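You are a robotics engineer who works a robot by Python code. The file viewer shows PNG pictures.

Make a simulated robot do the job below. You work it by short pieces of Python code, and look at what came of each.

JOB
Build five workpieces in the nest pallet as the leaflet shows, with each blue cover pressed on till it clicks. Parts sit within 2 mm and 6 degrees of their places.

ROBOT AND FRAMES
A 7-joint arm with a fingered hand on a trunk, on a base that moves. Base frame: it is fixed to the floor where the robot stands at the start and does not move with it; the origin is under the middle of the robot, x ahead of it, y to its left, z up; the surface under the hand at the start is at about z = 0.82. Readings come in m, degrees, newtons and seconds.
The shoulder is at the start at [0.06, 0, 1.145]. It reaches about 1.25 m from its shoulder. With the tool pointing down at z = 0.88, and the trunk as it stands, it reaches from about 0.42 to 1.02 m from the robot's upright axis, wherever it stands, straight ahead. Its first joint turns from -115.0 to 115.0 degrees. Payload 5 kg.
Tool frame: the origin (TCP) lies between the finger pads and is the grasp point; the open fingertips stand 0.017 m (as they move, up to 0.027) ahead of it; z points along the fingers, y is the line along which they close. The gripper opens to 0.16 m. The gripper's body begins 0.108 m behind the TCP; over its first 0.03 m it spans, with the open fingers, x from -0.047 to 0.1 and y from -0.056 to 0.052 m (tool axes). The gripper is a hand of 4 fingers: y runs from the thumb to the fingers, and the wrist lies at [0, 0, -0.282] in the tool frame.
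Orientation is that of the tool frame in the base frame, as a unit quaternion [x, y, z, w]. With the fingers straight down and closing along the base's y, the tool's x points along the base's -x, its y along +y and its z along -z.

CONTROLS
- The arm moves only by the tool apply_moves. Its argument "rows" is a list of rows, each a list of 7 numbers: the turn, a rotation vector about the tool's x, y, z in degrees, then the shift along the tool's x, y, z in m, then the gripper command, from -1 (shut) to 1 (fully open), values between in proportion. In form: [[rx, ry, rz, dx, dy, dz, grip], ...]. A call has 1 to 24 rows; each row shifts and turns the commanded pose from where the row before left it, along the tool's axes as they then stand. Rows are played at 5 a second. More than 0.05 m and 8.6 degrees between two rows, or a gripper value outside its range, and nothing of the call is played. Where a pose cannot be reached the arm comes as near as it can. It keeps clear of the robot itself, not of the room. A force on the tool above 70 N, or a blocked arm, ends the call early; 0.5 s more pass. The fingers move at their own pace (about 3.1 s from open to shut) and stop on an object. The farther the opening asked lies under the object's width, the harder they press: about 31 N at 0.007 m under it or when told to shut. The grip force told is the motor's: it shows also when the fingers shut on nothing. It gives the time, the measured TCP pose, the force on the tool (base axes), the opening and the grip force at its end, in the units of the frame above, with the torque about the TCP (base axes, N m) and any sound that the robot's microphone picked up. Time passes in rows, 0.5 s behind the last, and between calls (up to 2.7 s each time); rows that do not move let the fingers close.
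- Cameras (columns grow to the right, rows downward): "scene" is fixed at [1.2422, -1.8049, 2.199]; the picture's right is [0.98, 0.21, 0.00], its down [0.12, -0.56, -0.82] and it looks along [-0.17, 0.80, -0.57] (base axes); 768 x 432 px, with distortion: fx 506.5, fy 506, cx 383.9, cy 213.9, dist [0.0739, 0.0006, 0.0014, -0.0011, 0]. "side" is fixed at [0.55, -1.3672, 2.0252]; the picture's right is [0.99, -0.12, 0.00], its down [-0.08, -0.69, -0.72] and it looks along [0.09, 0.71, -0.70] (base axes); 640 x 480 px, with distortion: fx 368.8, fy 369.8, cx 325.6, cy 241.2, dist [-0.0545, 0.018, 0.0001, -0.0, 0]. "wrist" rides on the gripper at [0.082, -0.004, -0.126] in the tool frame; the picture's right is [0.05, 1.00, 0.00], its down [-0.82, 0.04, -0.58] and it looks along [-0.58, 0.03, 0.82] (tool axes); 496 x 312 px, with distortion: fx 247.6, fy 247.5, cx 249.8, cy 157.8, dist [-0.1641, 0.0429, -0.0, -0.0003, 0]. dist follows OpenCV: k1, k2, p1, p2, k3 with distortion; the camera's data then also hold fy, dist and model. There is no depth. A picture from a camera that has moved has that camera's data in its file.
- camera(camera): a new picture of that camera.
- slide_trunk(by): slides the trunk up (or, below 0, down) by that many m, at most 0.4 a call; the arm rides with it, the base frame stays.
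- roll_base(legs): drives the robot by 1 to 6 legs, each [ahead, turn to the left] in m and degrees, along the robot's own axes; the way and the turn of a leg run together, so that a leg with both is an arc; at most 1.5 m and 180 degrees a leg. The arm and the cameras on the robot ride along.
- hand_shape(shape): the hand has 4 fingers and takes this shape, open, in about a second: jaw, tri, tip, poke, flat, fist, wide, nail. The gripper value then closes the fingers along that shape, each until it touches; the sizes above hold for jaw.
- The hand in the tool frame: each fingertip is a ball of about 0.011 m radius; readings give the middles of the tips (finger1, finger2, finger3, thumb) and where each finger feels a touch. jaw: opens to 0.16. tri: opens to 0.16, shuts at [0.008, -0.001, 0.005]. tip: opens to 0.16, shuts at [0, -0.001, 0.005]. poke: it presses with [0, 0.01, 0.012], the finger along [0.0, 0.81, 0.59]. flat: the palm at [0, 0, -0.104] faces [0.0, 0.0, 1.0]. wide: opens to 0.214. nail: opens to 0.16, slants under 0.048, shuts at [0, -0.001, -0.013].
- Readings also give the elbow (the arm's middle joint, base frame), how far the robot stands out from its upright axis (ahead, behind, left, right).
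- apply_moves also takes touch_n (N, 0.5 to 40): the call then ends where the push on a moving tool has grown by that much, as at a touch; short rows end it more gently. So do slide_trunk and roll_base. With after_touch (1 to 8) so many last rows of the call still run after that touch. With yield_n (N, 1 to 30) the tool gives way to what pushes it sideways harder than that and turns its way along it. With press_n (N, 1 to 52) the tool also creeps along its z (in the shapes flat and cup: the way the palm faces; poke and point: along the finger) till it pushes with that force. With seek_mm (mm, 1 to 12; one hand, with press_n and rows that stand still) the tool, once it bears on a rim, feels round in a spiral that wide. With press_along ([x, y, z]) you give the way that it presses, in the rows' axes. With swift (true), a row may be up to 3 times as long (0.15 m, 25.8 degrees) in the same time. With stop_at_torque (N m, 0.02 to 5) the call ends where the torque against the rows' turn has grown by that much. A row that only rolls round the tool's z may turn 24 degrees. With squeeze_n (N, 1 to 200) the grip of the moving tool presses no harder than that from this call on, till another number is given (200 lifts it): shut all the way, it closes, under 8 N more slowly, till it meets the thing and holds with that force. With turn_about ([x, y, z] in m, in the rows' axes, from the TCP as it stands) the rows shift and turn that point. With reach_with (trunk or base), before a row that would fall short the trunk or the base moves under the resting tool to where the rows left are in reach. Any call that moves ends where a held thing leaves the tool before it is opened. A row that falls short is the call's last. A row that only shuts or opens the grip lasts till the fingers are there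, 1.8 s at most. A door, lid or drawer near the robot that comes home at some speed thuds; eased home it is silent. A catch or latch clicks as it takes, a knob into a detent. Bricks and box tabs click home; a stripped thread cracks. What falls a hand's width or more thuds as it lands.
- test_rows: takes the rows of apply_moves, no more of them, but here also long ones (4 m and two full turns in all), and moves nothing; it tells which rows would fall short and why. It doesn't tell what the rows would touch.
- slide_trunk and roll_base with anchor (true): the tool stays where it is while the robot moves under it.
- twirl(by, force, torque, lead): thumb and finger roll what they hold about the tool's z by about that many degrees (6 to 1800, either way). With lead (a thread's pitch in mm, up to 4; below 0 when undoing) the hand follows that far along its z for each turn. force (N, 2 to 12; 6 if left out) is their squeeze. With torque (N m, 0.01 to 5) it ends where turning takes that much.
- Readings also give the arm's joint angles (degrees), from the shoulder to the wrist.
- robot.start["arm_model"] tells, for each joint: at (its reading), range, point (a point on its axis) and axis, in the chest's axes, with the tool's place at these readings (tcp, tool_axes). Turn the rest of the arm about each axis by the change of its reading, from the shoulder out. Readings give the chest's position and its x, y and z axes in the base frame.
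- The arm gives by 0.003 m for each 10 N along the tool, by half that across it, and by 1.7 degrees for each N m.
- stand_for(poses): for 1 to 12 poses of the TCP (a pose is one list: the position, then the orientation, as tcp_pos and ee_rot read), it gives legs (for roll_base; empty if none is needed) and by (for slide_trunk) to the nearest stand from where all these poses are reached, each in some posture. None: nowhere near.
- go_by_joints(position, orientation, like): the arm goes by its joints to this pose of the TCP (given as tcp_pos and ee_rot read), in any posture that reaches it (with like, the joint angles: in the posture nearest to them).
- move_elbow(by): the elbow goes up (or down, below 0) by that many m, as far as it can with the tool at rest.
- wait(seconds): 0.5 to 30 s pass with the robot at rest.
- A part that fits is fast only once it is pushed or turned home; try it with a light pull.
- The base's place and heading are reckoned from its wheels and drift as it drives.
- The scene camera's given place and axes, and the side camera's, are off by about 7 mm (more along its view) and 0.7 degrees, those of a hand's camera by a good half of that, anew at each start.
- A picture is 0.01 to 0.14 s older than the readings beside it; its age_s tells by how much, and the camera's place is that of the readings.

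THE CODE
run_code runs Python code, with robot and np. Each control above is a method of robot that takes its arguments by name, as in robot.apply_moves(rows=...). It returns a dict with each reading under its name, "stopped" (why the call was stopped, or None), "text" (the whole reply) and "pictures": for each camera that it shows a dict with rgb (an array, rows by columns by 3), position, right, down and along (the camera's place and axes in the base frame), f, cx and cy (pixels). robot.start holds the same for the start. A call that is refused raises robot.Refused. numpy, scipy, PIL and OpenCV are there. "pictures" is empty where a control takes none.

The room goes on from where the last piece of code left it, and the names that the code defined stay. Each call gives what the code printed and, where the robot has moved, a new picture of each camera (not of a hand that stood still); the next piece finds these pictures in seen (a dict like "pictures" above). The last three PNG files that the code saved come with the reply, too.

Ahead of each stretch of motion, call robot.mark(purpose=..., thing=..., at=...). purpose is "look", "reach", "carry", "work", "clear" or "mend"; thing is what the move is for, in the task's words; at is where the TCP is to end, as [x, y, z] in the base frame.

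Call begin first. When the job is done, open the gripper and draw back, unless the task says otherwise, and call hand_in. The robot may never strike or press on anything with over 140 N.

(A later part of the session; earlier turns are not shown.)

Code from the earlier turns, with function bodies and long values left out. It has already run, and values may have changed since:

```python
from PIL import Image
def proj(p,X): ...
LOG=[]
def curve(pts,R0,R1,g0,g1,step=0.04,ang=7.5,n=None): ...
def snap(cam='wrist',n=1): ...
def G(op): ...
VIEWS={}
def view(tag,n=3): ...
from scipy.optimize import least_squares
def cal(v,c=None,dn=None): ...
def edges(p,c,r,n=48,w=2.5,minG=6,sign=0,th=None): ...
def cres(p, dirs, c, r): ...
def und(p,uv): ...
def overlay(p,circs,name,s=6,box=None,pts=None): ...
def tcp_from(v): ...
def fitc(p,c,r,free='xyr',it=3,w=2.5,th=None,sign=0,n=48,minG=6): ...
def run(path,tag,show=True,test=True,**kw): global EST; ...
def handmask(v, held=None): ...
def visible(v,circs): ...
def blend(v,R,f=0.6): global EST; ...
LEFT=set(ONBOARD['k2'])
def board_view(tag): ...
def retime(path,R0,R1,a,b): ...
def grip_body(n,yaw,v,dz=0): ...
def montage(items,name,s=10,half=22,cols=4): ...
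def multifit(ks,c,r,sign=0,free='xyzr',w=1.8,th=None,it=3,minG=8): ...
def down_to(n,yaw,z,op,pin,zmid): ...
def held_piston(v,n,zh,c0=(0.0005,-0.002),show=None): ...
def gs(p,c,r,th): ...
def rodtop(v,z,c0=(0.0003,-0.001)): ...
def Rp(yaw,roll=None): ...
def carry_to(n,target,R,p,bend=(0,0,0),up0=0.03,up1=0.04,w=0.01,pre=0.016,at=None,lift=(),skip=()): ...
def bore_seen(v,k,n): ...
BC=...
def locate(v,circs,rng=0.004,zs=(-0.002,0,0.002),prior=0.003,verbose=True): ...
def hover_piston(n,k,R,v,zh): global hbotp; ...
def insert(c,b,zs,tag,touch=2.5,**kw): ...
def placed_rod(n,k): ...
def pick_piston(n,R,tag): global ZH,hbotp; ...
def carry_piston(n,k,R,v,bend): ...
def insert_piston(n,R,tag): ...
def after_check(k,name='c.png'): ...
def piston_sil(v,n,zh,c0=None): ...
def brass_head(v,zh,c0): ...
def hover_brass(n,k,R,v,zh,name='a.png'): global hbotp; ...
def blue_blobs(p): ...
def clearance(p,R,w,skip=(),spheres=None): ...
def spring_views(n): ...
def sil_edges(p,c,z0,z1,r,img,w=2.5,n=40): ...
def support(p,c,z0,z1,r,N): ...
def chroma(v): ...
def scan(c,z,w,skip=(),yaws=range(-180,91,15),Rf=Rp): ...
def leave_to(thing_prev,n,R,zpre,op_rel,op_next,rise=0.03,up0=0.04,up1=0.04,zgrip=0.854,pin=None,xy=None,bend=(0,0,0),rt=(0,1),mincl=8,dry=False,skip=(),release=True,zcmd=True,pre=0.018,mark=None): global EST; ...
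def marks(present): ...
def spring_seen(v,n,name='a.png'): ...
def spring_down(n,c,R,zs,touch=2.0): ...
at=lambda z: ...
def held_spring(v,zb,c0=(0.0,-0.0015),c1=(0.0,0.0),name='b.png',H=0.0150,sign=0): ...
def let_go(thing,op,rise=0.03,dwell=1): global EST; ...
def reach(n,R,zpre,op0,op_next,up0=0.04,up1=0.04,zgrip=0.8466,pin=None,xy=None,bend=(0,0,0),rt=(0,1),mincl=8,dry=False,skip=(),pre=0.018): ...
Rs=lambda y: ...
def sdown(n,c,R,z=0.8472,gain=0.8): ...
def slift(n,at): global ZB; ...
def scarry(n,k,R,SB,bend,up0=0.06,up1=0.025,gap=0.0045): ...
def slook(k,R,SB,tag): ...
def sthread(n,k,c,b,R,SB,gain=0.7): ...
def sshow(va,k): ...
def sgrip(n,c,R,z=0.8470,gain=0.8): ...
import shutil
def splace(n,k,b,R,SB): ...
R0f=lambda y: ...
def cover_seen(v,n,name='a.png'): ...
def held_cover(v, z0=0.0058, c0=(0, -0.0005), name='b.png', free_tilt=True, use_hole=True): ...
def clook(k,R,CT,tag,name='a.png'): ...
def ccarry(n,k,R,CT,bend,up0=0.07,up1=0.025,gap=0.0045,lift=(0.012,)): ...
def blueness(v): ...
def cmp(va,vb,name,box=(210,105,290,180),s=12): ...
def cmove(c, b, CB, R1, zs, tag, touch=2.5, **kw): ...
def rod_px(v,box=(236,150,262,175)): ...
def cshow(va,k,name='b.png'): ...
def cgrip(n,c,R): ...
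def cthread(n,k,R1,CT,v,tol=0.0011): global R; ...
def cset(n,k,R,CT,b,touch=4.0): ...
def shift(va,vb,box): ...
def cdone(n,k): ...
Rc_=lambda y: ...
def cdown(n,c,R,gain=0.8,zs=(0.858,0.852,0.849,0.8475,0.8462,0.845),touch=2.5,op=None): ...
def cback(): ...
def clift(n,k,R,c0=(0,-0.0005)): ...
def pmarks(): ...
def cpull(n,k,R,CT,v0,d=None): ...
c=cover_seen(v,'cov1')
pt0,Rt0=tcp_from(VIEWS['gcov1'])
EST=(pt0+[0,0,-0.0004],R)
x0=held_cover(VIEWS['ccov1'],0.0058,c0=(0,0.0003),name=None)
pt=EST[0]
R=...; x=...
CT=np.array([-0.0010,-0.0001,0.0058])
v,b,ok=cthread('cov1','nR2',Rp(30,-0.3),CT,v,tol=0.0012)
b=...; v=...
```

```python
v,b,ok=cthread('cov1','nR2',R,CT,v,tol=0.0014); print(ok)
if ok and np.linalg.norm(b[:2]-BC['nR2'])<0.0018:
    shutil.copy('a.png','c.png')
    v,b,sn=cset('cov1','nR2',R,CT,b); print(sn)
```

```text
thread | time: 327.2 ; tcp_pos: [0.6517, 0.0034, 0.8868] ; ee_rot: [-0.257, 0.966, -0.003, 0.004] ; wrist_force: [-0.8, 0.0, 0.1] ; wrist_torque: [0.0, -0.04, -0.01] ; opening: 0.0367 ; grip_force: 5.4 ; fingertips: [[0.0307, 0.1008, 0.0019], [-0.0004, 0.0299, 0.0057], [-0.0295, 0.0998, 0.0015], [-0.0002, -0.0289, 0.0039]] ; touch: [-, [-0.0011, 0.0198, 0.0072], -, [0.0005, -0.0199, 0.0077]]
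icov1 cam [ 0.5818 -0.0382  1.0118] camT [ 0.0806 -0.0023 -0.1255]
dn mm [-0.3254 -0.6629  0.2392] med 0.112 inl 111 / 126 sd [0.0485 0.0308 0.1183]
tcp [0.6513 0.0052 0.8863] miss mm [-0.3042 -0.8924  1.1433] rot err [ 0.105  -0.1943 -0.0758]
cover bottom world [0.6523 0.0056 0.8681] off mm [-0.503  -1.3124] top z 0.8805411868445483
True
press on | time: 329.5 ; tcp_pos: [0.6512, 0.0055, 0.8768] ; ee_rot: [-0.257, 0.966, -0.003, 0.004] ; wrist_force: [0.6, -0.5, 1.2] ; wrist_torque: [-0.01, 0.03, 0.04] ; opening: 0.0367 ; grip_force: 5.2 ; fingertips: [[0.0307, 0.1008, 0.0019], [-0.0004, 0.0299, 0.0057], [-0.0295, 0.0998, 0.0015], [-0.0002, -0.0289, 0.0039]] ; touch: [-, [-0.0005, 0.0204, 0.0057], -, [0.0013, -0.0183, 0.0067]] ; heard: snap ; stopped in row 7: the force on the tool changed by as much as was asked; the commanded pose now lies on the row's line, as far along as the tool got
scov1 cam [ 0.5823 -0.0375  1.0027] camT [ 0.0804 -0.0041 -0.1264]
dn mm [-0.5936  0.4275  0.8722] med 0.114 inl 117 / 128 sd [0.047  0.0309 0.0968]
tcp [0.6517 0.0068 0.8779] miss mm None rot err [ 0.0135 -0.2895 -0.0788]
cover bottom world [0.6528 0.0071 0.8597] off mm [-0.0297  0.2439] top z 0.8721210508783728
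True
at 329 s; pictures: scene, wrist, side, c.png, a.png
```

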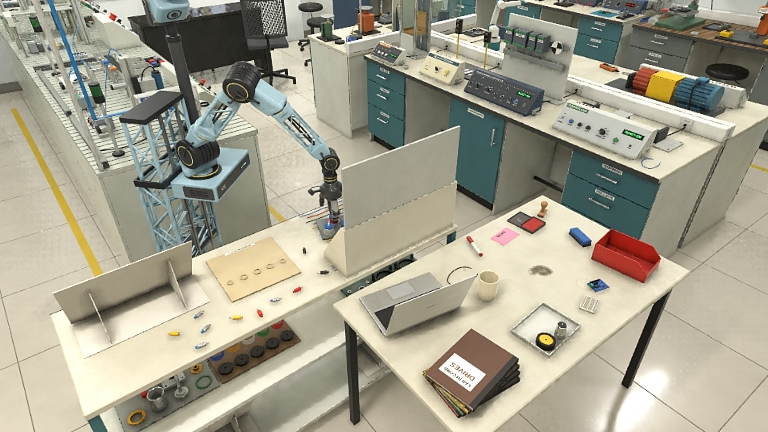

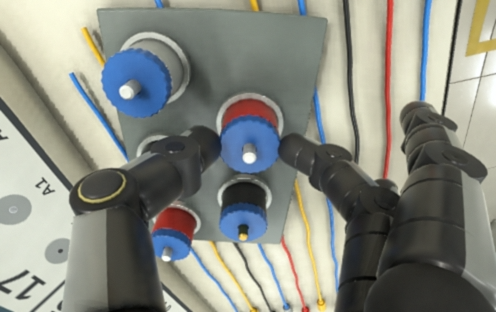

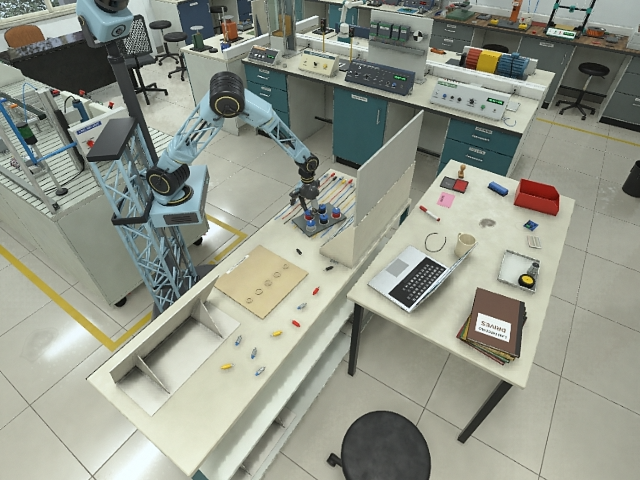

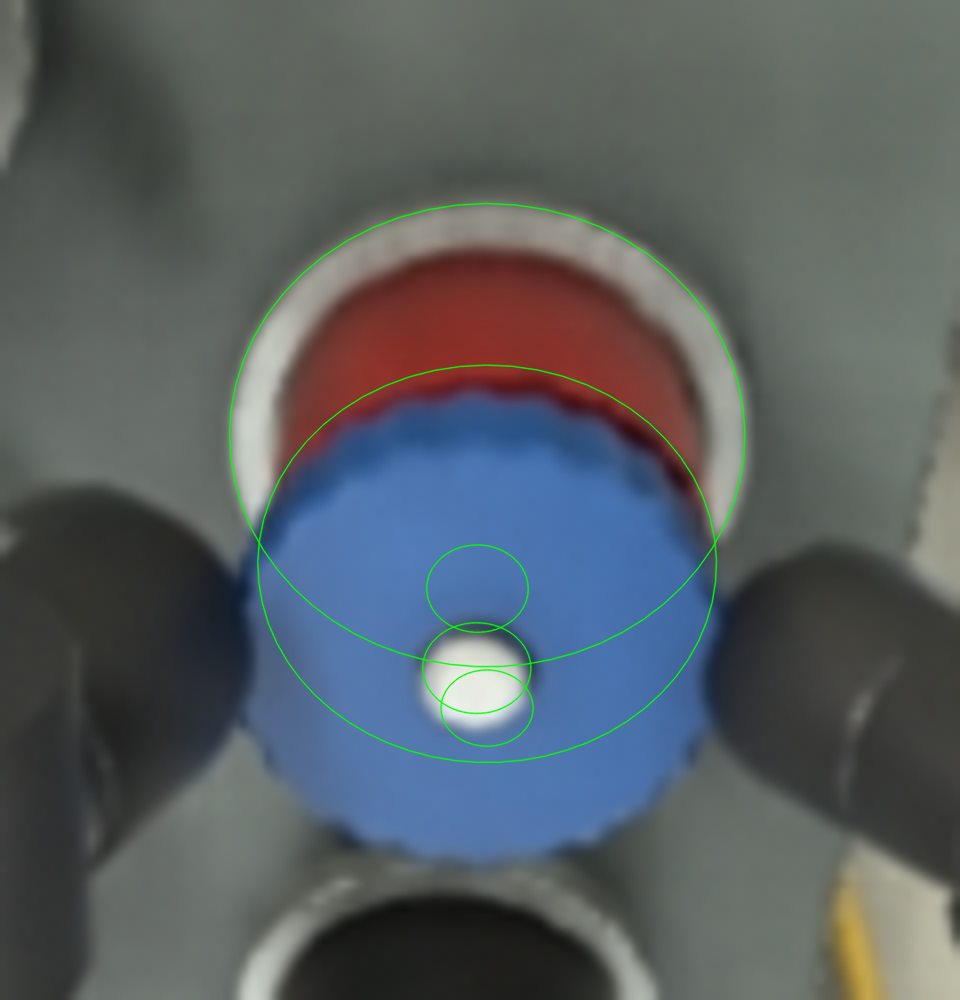

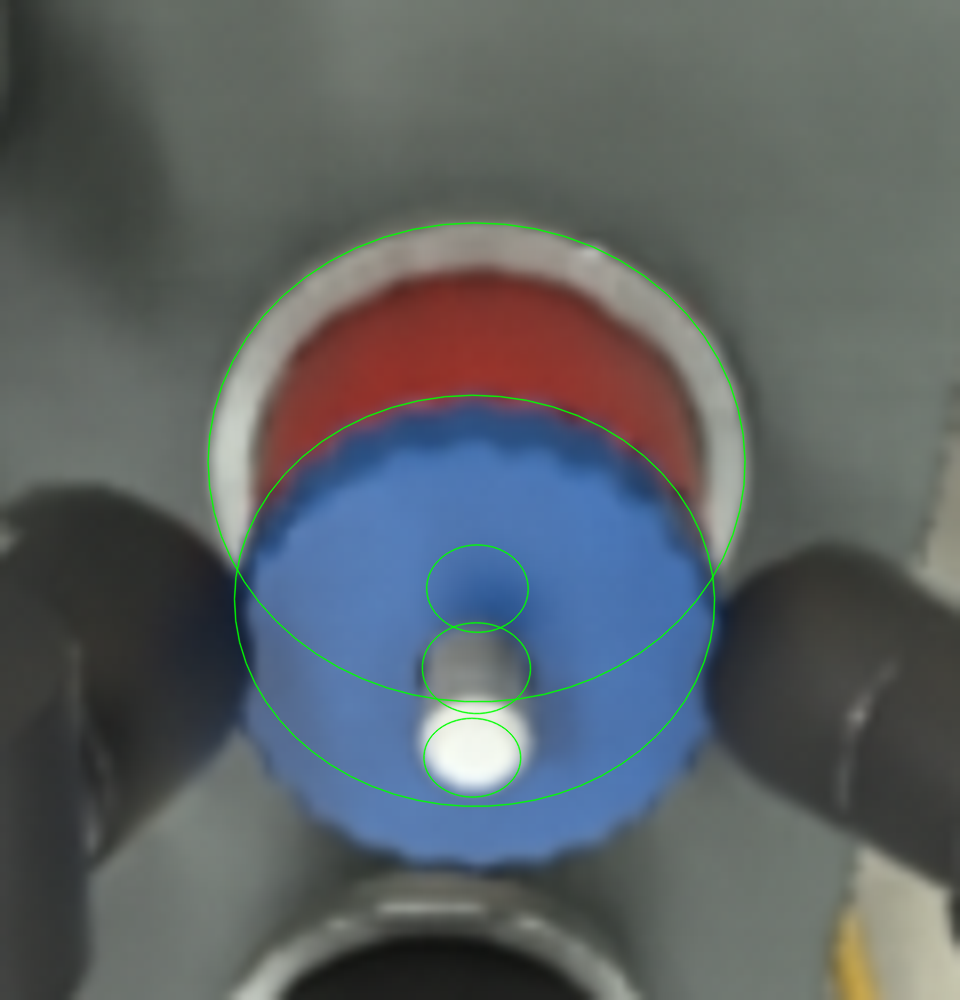

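```python
v=cpull('cov1','nR2',R,CT,v,d=0.0013)
```

```text
light pull | time: 330.0 ; tcp_pos: [0.65, 0.0045, 0.8781] ; ee_rot: [-0.257, 0.966, -0.003, 0.004] ; wrist_force: [0.7, 0.6, 0.6] ; wrist_torque: [-0.01, -0.01, -0.02] ; opening: 0.0367 ; grip_force: 5.4 ; fingertips: [[0.0307, 0.1008, 0.0019], [-0.0004, 0.0299, 0.0057], [-0.0295, 0.0998, 0.0015], [-0.0002, -0.0289, 0.0039]] ; touch: [-, [-0.0014, 0.0198, 0.0067], -, [0.0012, -0.0187, 0.0068]]
pullcov1 cam [ 0.5804 -0.0371  1.0035] camT [ 0.0803 -0.0025 -0.1259]
dn mm [ 0.4929 -0.7327  0.9742] med 0.146 inl 117 / 125 sd [0.0573 0.0344 0.1035]
tcp [0.6508 0.0063 0.8789] miss mm [-0.8984 -0.4126 -0.3235] rot err [ 0.1142 -0.2872  0.0252]
cover bottom world [0.6519 0.0068 0.8607] off mm [-0.9296 -0.1348] top z 0.8730982523129769
lift mm 0.9765264464696166 rod (array([-0.1, -0.7]), 0.996) cover far rim (array([-0.1,  0. ]), 0.994) cover near rim (array([ 0. , -0.2]), 0.734) ring (array([-0.5,  0.7]), 0.978)
at 330 s; pictures: scene, wrist, side, a.png, b.png
```

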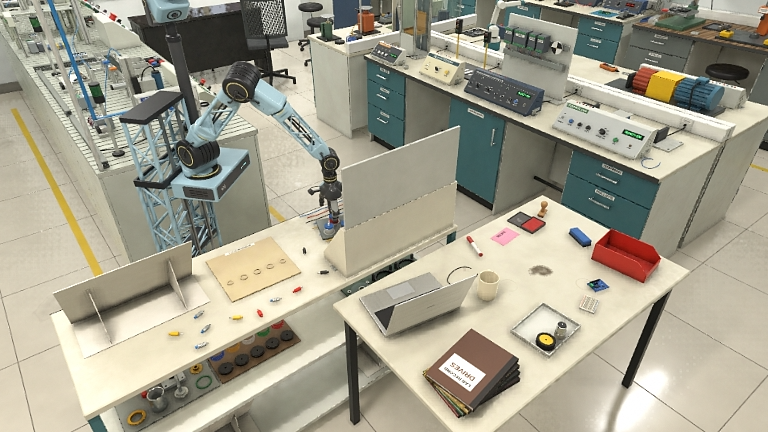

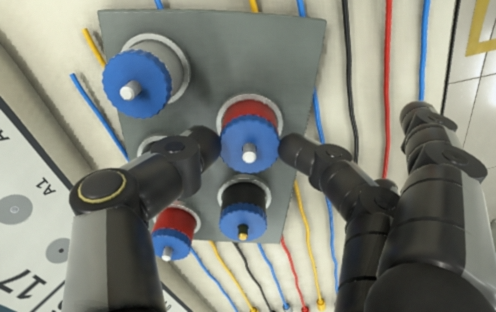

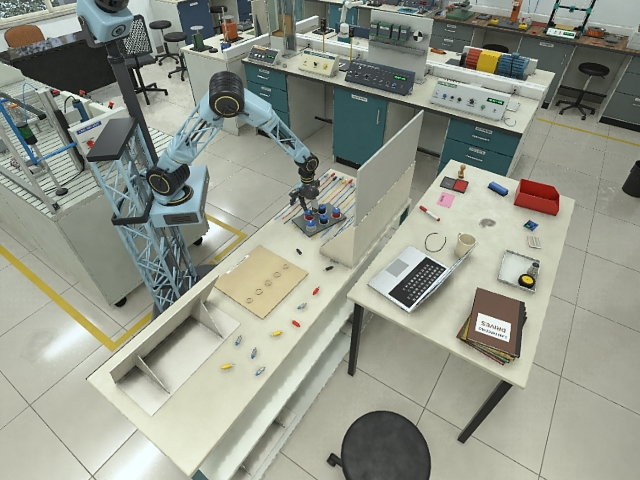

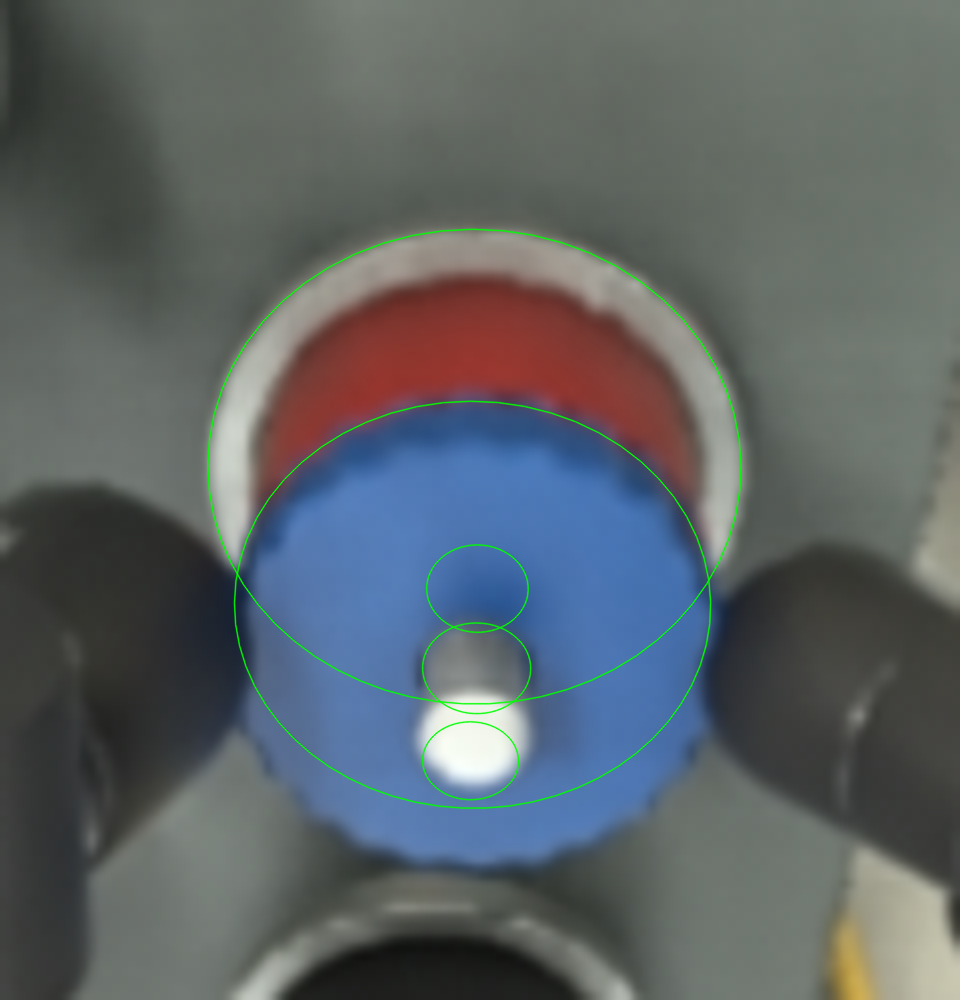

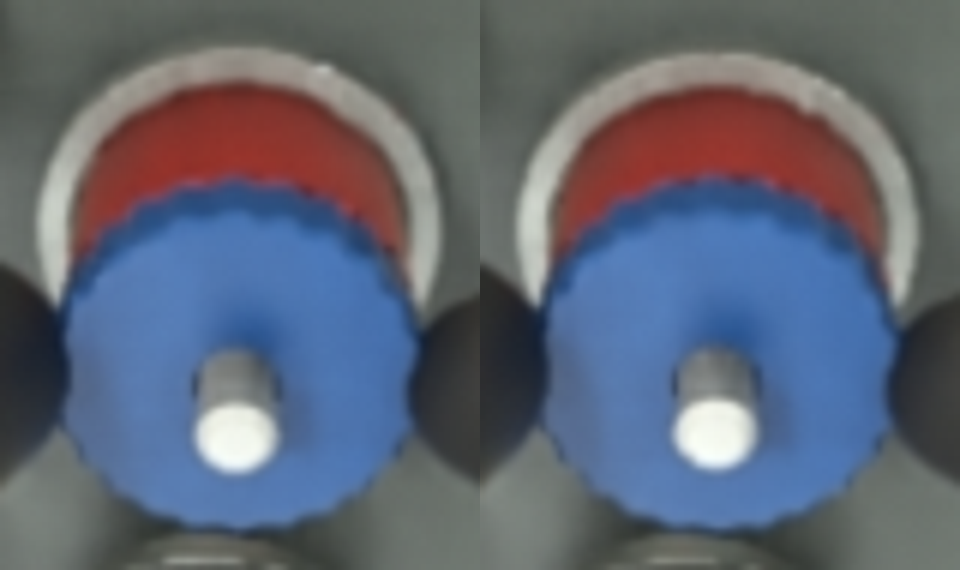

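```python
v0=VIEWS['scov1']; pt=EST[0].copy(); p0,_=tcp_from(v0)
run([(np.r_[pt[:2]+0.8*(p0[:2]-pt[:2]),pt[2]+0.0003],R,-1)]*3,'hold pull',touch_n=8)
v,b=clook('nR2',R,CT,'pull2cov1'); o=2
print('vs snapped pose mm',(EST[0]-p0)*1e3,'rod',shift(v0,v,(239+o,149,256+o,164)),'cover far rim',shift(v0,v,(236+o,164,260+o,174)),'cover near rim',shift(v0,v,(234+o,109,262+o,121)),'ring',shift(v0,v,(234+o,87,262+o,99)))
Image.fromarray(np.hstack([np.array(Image.fromarray(q['rgb']).crop((210,85,290,180)).resize((480,570),Image.BICUBIC)) for q in (v0,v)])).save('b.png')
```

```text
hold pull | time: 330.8 ; tcp_pos: [0.6512, 0.0064, 0.8789] ; ee_rot: [-0.257, 0.966, -0.003, 0.004] ; wrist_force: [0.4, 0.4, -1.6] ; mean force: [0.07, 0.33, -0.25] ; wrist_torque: [-0.04, -0.01, 0.03] ; opening: 0.0368 ; grip_force: 5.2 ; fingertips: [[0.0307, 0.1008, 0.0019], [-0.0004, 0.0299, 0.0057], [-0.0295, 0.0998, 0.0015], [-0.0002, -0.0289, 0.0039]] ; touch: [-, [-0.0004, 0.0198, 0.0061], -, [0.0011, -0.0191, 0.0072]]
pull2cov1 cam [ 0.5827 -0.0366  1.0037] camT [ 0.08   -0.0043 -0.1253]
dn mm [-0.843  -0.8078  0.8124] med 0.125 inl 112 / 126 sd [0.0521 0.0333 0.1051]
tcp [0.6519 0.0067 0.879 ] miss mm [ 0.3292  0.0271 -0.239 ] rot err [ 0.0706 -0.3334  0.0482]
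cover bottom world [0.6529 0.0071 0.8608] off mm [0.1329 0.2088] top z 0.8731598108370012
vs snapped pose mm [ 0.1495 -0.0554  1.0376] rod (array([-0.1, -0.5]), 0.994) cover far rim (array([-0.2, -0.6]), 0.979) cover near rim (array([0.2, 0. ]), 0.69) ring (array([ 0.2, -1. ]), 0.975)
at 331 s; pictures: scene, wrist, side, a.png, b.png
```

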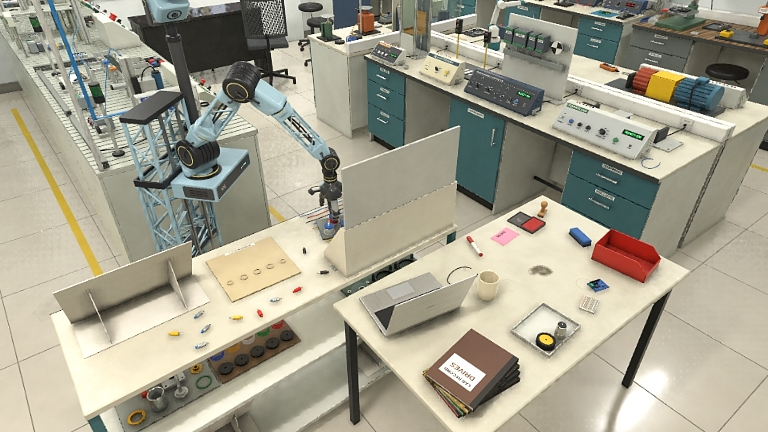

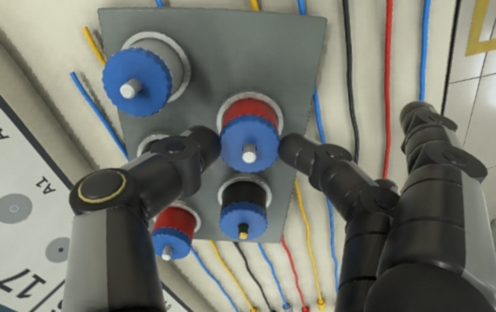

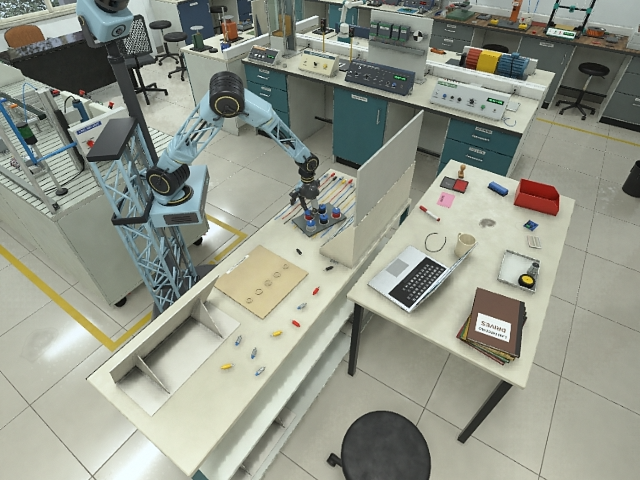

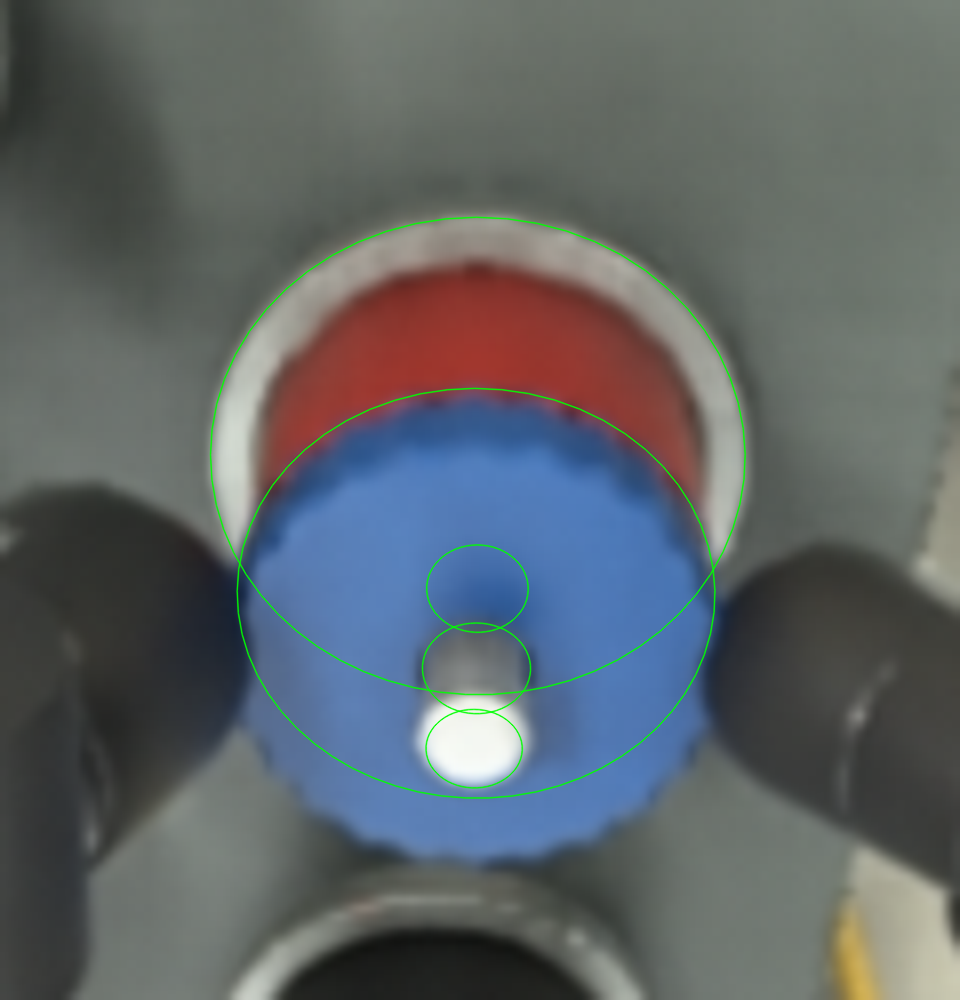

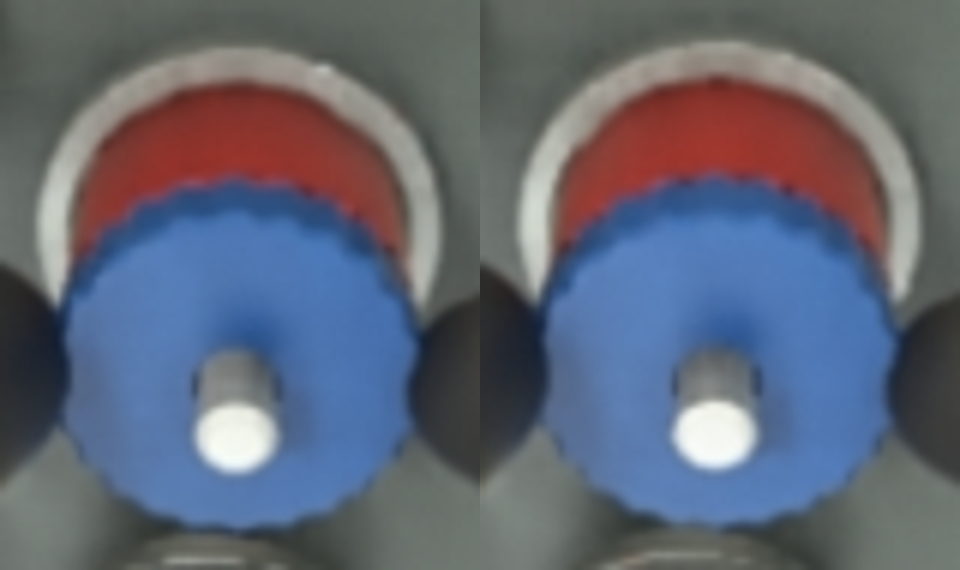

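```python
KK='nR2'; cback()
va=cdone('cov1','nR2')
```

```text
seat | time: 332.1 ; tcp_pos: [0.6498, 0.0069, 0.8781] ; ee_rot: [-0.257, 0.966, -0.003, 0.004] ; wrist_force: [0.3, 0.9, 1.2] ; wrist_torque: [0.01, 0.0, 0.02] ; opening: 0.037 ; grip_force: 5.4 ; fingertips: [[0.0307, 0.1008, 0.0019], [-0.0004, 0.0299, 0.0057], [-0.0295, 0.0998, 0.0015], [-0.0002, -0.0289, 0.0039]] ; touch: [-, [-0.0013, 0.0202, 0.0064], -, [0.0007, -0.0192, 0.0064]] ; stopped in row 4: the force on the tool changed by as much as was asked; the commanded pose now lies on the row's line, as far along as the tool got
backnR2 cam [ 0.5831 -0.0374  1.0031] camT [ 0.0791 -0.0063 -0.1254]
dn mm [-1.179   0.1138  0.5731] med 0.112 inl 117 / 125 sd [0.0482 0.0316 0.0989]
tcp [0.652  0.0067 0.8781] miss mm None rot err [ 0.0413 -0.3394  0.0132]
cover bottom world [0.653  0.0071 0.8599] off mm [0.2389 0.2138] top z 0.8723052761311045
release | time: 334.2 ; tcp_pos: [0.6506, 0.0076, 0.9114] ; ee_rot: [-0.257, 0.966, -0.003, 0.004] ; wrist_force: [-0.3, 0.2, -0.1] ; wrist_torque: [-0.01, 0.0, 0.02] ; opening: 0.0524 ; grip_force: 0.1 ; fingertips: [[0.0298, 0.1253, -0.0142], [-0.0004, 0.036, 0.0053], [-0.0299, 0.1245, -0.0149], [-0.0002, -0.0393, 0.0035]]
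after155 cam [ 0.5822 -0.0363  1.0367] camT [ 0.0804 -0.0051 -0.1258]
dn mm [-0.1608 -0.0221 -0.4325] med 0.108 inl 150 / 158 sd [0.054  0.0307 0.1208]
cover top (array([0.6529, 0.0066, 0.8731]), 0.0195, 0.25507125252699664, 83) off mm [ 0.0934 -0.2597]
cover top (z fixed) (array([0.6533, 0.0069, 0.8722]), 0.0195, 0.3185627072761173, 85) off mm [0.4947 0.0303]
rod (array([0.6528, 0.0067, 0.884 ]), 0.0036, 0.46702460824956116, 24)
at 334 s; pictures: scene, wrist, side, a.png, b.png
```

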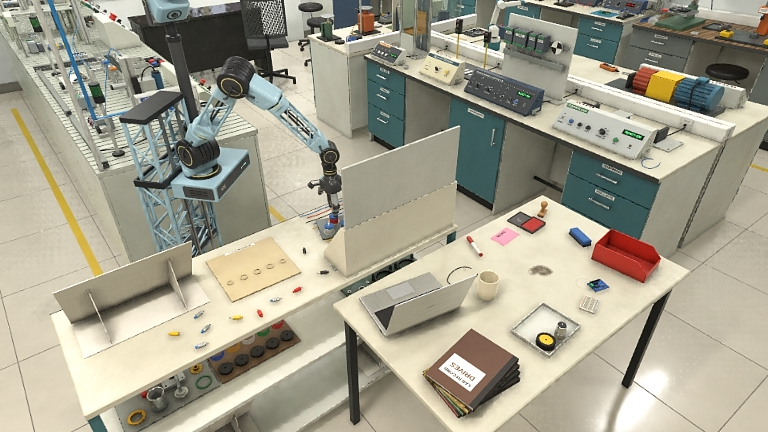

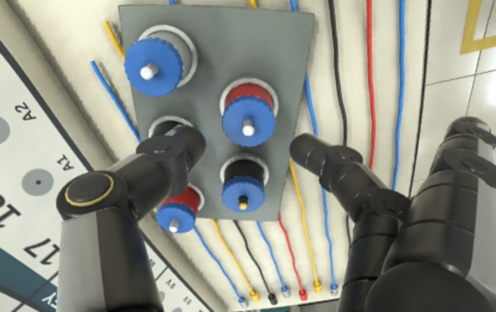

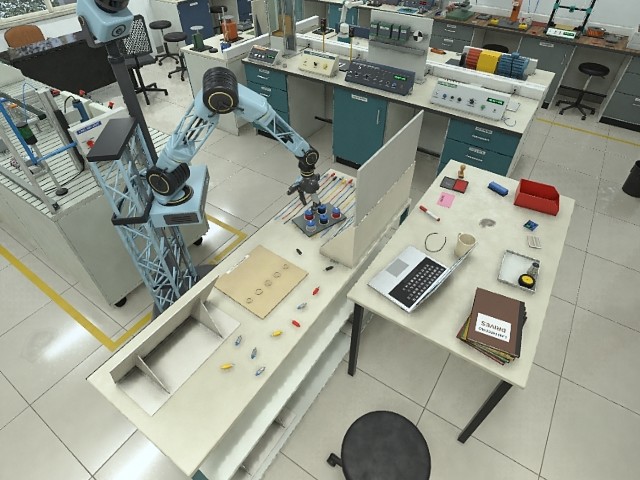

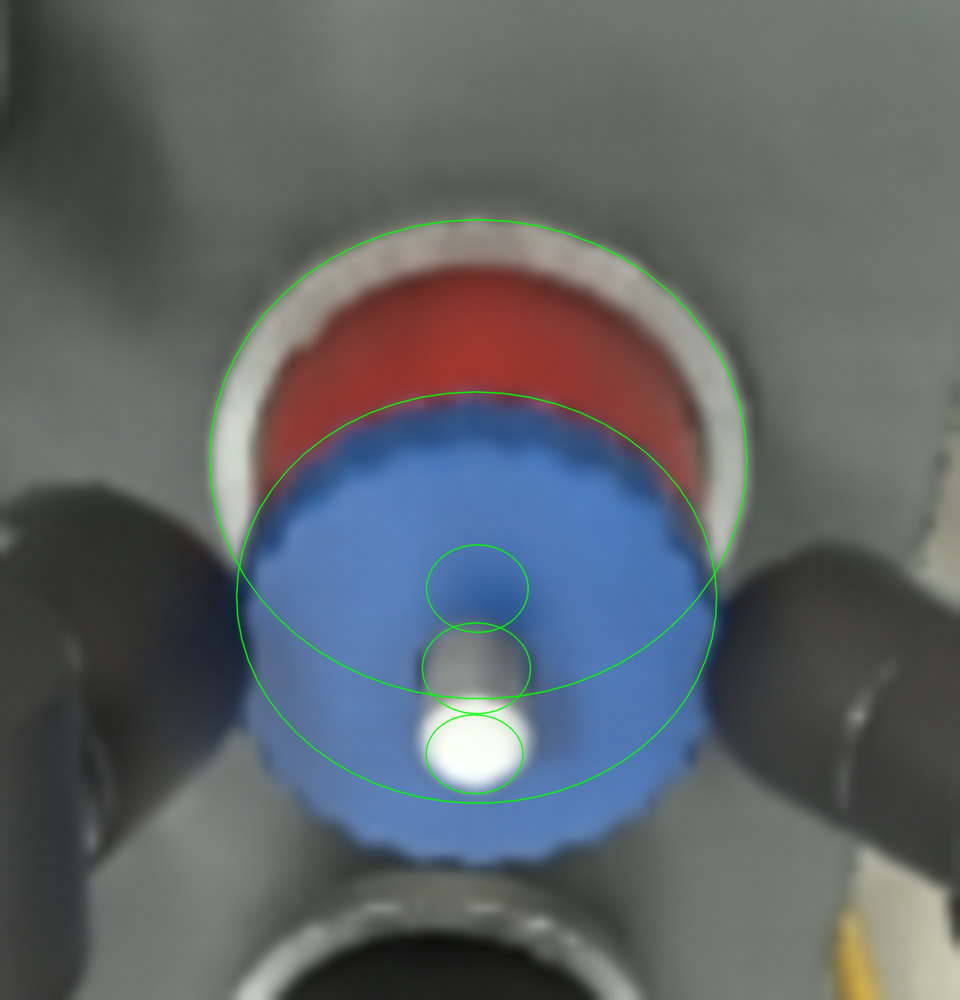

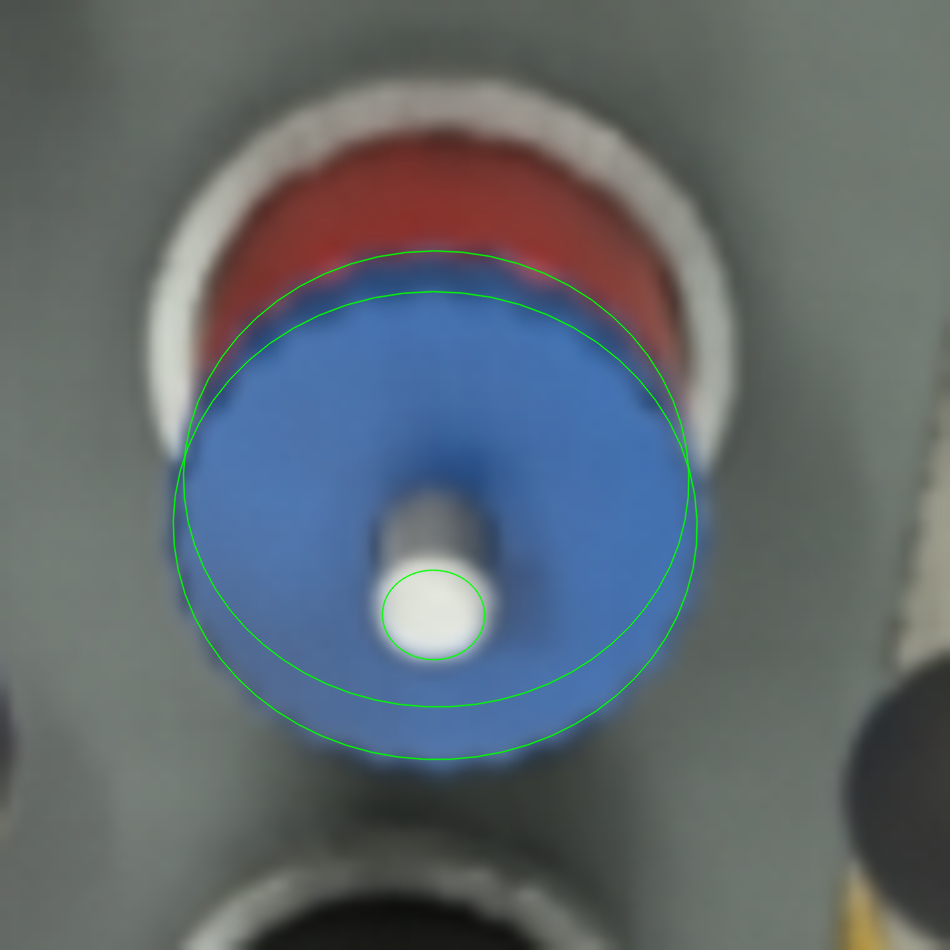

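```python
blend(va,R); pt,R0=EST; pe=np.array([0.625,0.0,1.02])
path=curve([pt,pt+[0,0,0.07],pe],R0,R0,G(0.052),1.0,n=10)
print([round(clearance(q_,Q,(g+1)*0.08)[0]*1e3) for q_,Q,g in path])
assert min(clearance(q_,Q,(g+1)*0.08)[0] for q_,Q,g in path)>0.015
robot.mark(purpose='clear',thing='workpieces',at=list(map(float,pe)))
r=run(path,'draw back')
vf=view('final',6); locate(vf,visible(vf,pmarks())); p_=cal(vf)
for k in BC:
    t=fitc(p_,[*BC[k],0.8722],0.0197,free='xy',w=1.5,n=60,minG=5); u=fitc(p_,[*BC[k],0.884],0.0037,free='xy',w=1.5,n=20,minG=4)
    print(k,'cover off mm',((t[0][:2]-BC[k])*1e3).round(1),'res',round(t[2],2),'rod off mm',((u[0][:2]-BC[k])*1e3).round(1))
U=proj(p_,np.array([[*BC[k],0.86] for k in BC])); box=(int(U[:,0].min()-28),int(U[:,1].min()-28),int(U[:,0].max()+28),int(U[:,1].max()+28))
overlay(p_,[([*BC[k],0.8722],0.0197) for k in BC]+[([*BC[k],0.884],0.0037) for k in BC],'a.png',7,box); overlay(p_,[],'b.png',7,box)
s_=snap('side',4); a=Image.fromarray(robot.start['pictures']['side']['rgb']).crop((80,150,440,480)).resize((720,660),Image.BICUBIC); b_=Image.fromarray(s_['rgb']).crop((80,150,440,480)).resize((720,660),Image.BICUBIC)
Image.fromarray(np.hstack([np.array(a),np.array(b_)])).save('c.png')
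print([ (e.get('tag'),[l for l in e['text'].split('\n') if 'heard' in l]) for e in LOG if 'heard' in e.get('text','')])
```

```text
[38, 45, 52, 61, 70, 80, 90, 100, 110, 119]
draw back | time: 336.6 ; tcp_pos: [0.6241, -0.0003, 1.0184] ; ee_rot: [-0.257, 0.966, -0.003, 0.004] ; wrist_force: [0.6, 0.8, 0.2] ; wrist_torque: [0.01, 0.01, 0.01] ; opening: 0.102 ; grip_force: 0.0 ; fingertips: [[0.0298, 0.1253, -0.0142], [0.0006, 0.065, 0.0061], [-0.0299, 0.1245, -0.0149], [0.0006, -0.0659, 0.0033]]
final cam [ 0.555  -0.0436  1.1442] camT [ 0.0807 -0.0042 -0.1263]
dn mm [-0.7514 -0.4546  0.2675] med 0.09 inl 199 / 213 sd [0.0829 0.0381 0.1947]
nS cover off mm [-0.1  0.1] res 0.21 rod off mm [-0.6  0.4]
nB1 cover off mm [ 0.5 -0. ] res 0.11 rod off mm [-0.8 -0.3]
nR1 cover off mm [0.8 0.1] res 0.1 rod off mm [0.1 0.3]
nR2 cover off mm [-0.3  0.2] res 0.22 rod off mm [-0.3 -0.2]
nB2 cover off mm [0.9 0.1] res 0.19 rod off mm [-0.6 -0. ]
Traceback (most recent call last):
  File "code151", line 15, in <module>
    print([ (e.get('tag'),[l for l in e['text'].split('\n') if 'heard' in l]) for e in LOG if 'heard' in e.get('text','')])
                                                                                                         ^^^^^
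AttributeError: 'tuple' object has no attribute 'get'
at 337 s; pictures: scene, wrist, side, a.png, b.png, c.png
```

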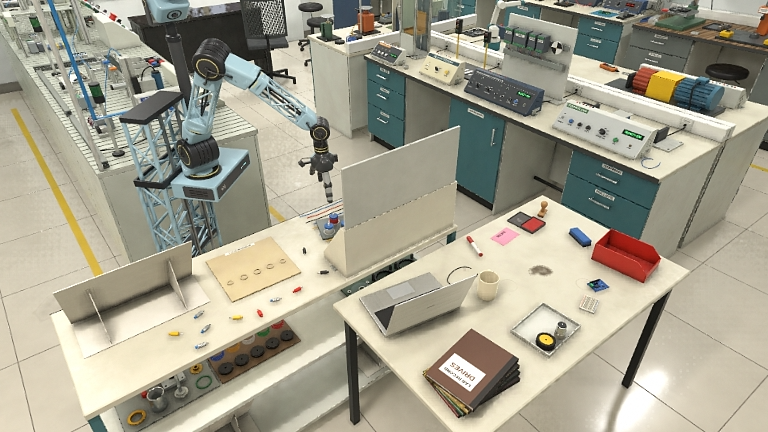

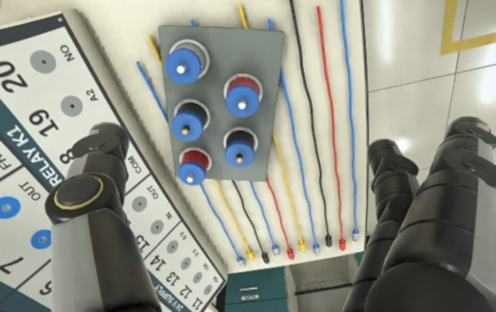

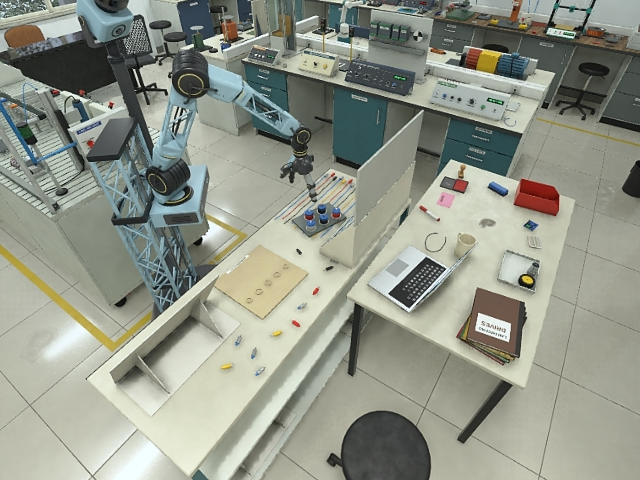

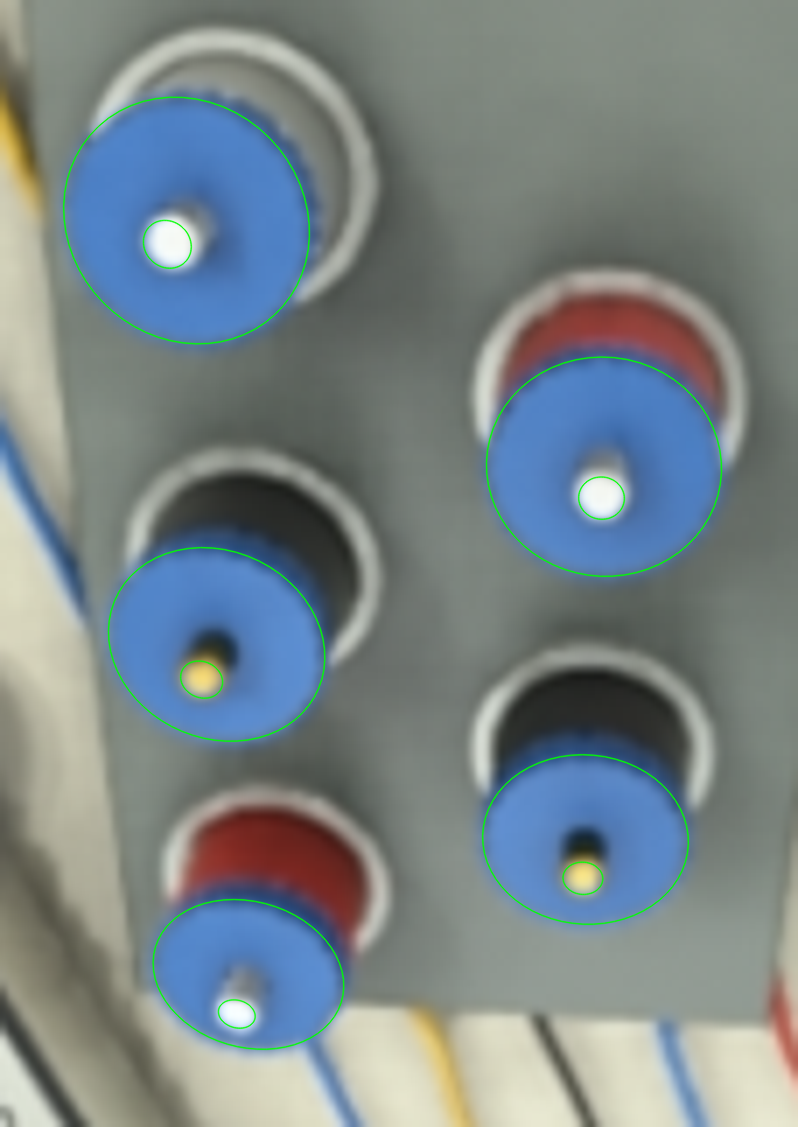

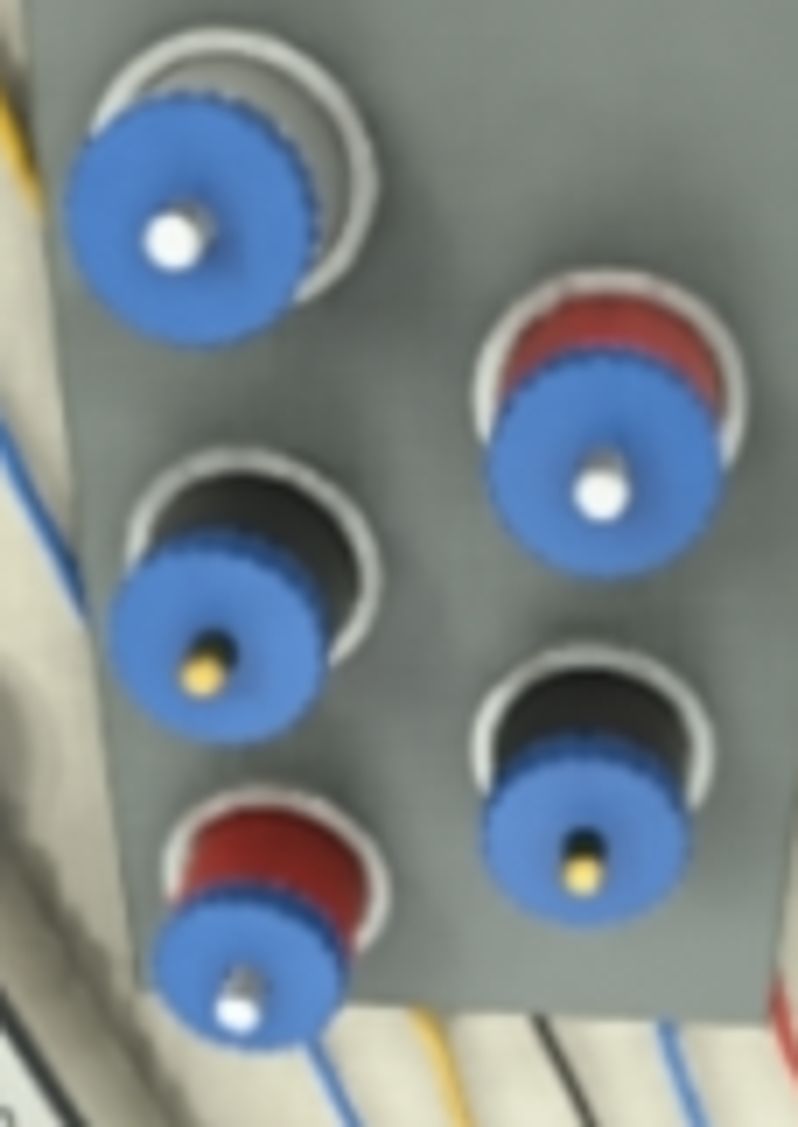

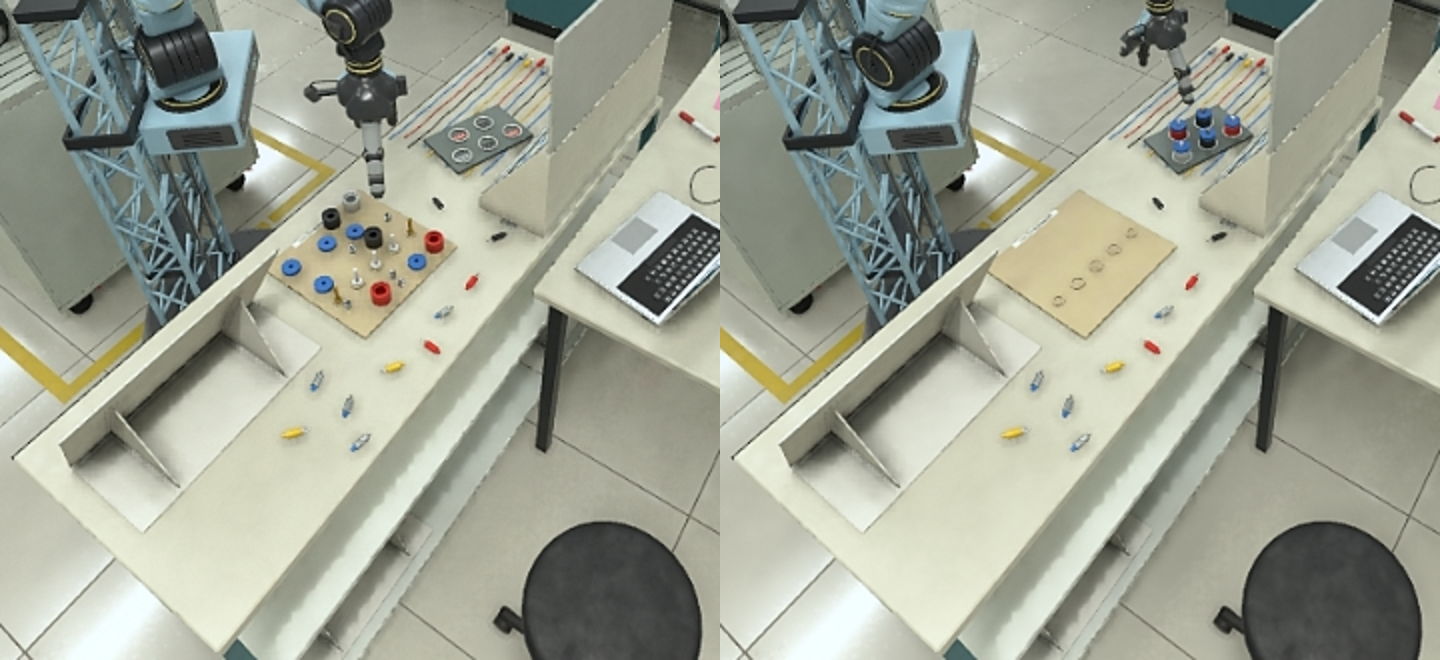

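```python
print([(e[0],[l for l in e[1]['text'].split('\n') if 'heard' in l]) for e in LOG if 'heard' in e[1].get('text','')])
print('max force',max((np.linalg.norm(e[1]['wrist_force']),e[0]) for e in LOG))
use={'nB1':['after112','after122','after132','final'],'nS':['after122','after143','after155','final'],'nR1':['after132','after143','after155','final'],'nB2':['after143','after155','final'],'nR2':['after155','final']}
for k,ts in use.items():
    c=np.r_[BC[k],0.8722]; r_=0.0198
    for it in range(3):
        O=[]
        for t in ts:
            vv=VIEWS[t]; p=cal(vv); m=handmask(vv); d=p['position'][:2]-c[:2]
            E=edges(p,c,r_,n=90,w=1.8 if it==0 else 1.3,sign=0,minG=5)
            E=E[m[np.int32(E[:,1]).clip(0,311),np.int32(E[:,0]).clip(0,495)]==0]
            if len(E)>5: O.append((p,und(p,E)))
        s=least_squares(lambda x:np.concatenate([cres(p,D,x,r_) for p,D in O]),c,x_scale=1e-3,loss='cauchy',f_scale=0.3); c=s.x
    print(k,'xy off mm',((c[:2]-BC[k])*1e3).round(1),'top z',c[2].round(4),len(O))
```

```text
[('set', ['heard: snap']), ('press on', ['heard: snap']), ('press on', ['heard: snap']), ('press on', ['heard: snap']), ('press on', ['heard: snap'])]
max force (np.float64(3.606937759374287), 'set red1')
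nB1 xy off mm [0. 0.] top z 0.8724 4
nS xy off mm [-0.1  0.1] top z 0.8722 4
nR1 xy off mm [0.2 0.1] top z 0.8728 4
nB2 xy off mm [0.2 0. ] top z 0.8727 3
nR2 xy off mm [0.6 0.3] top z 0.8713 2
at 337 s; pictures: none, as the robot has not moved
```

Request:
hand_in()

```text
Handed in.
```

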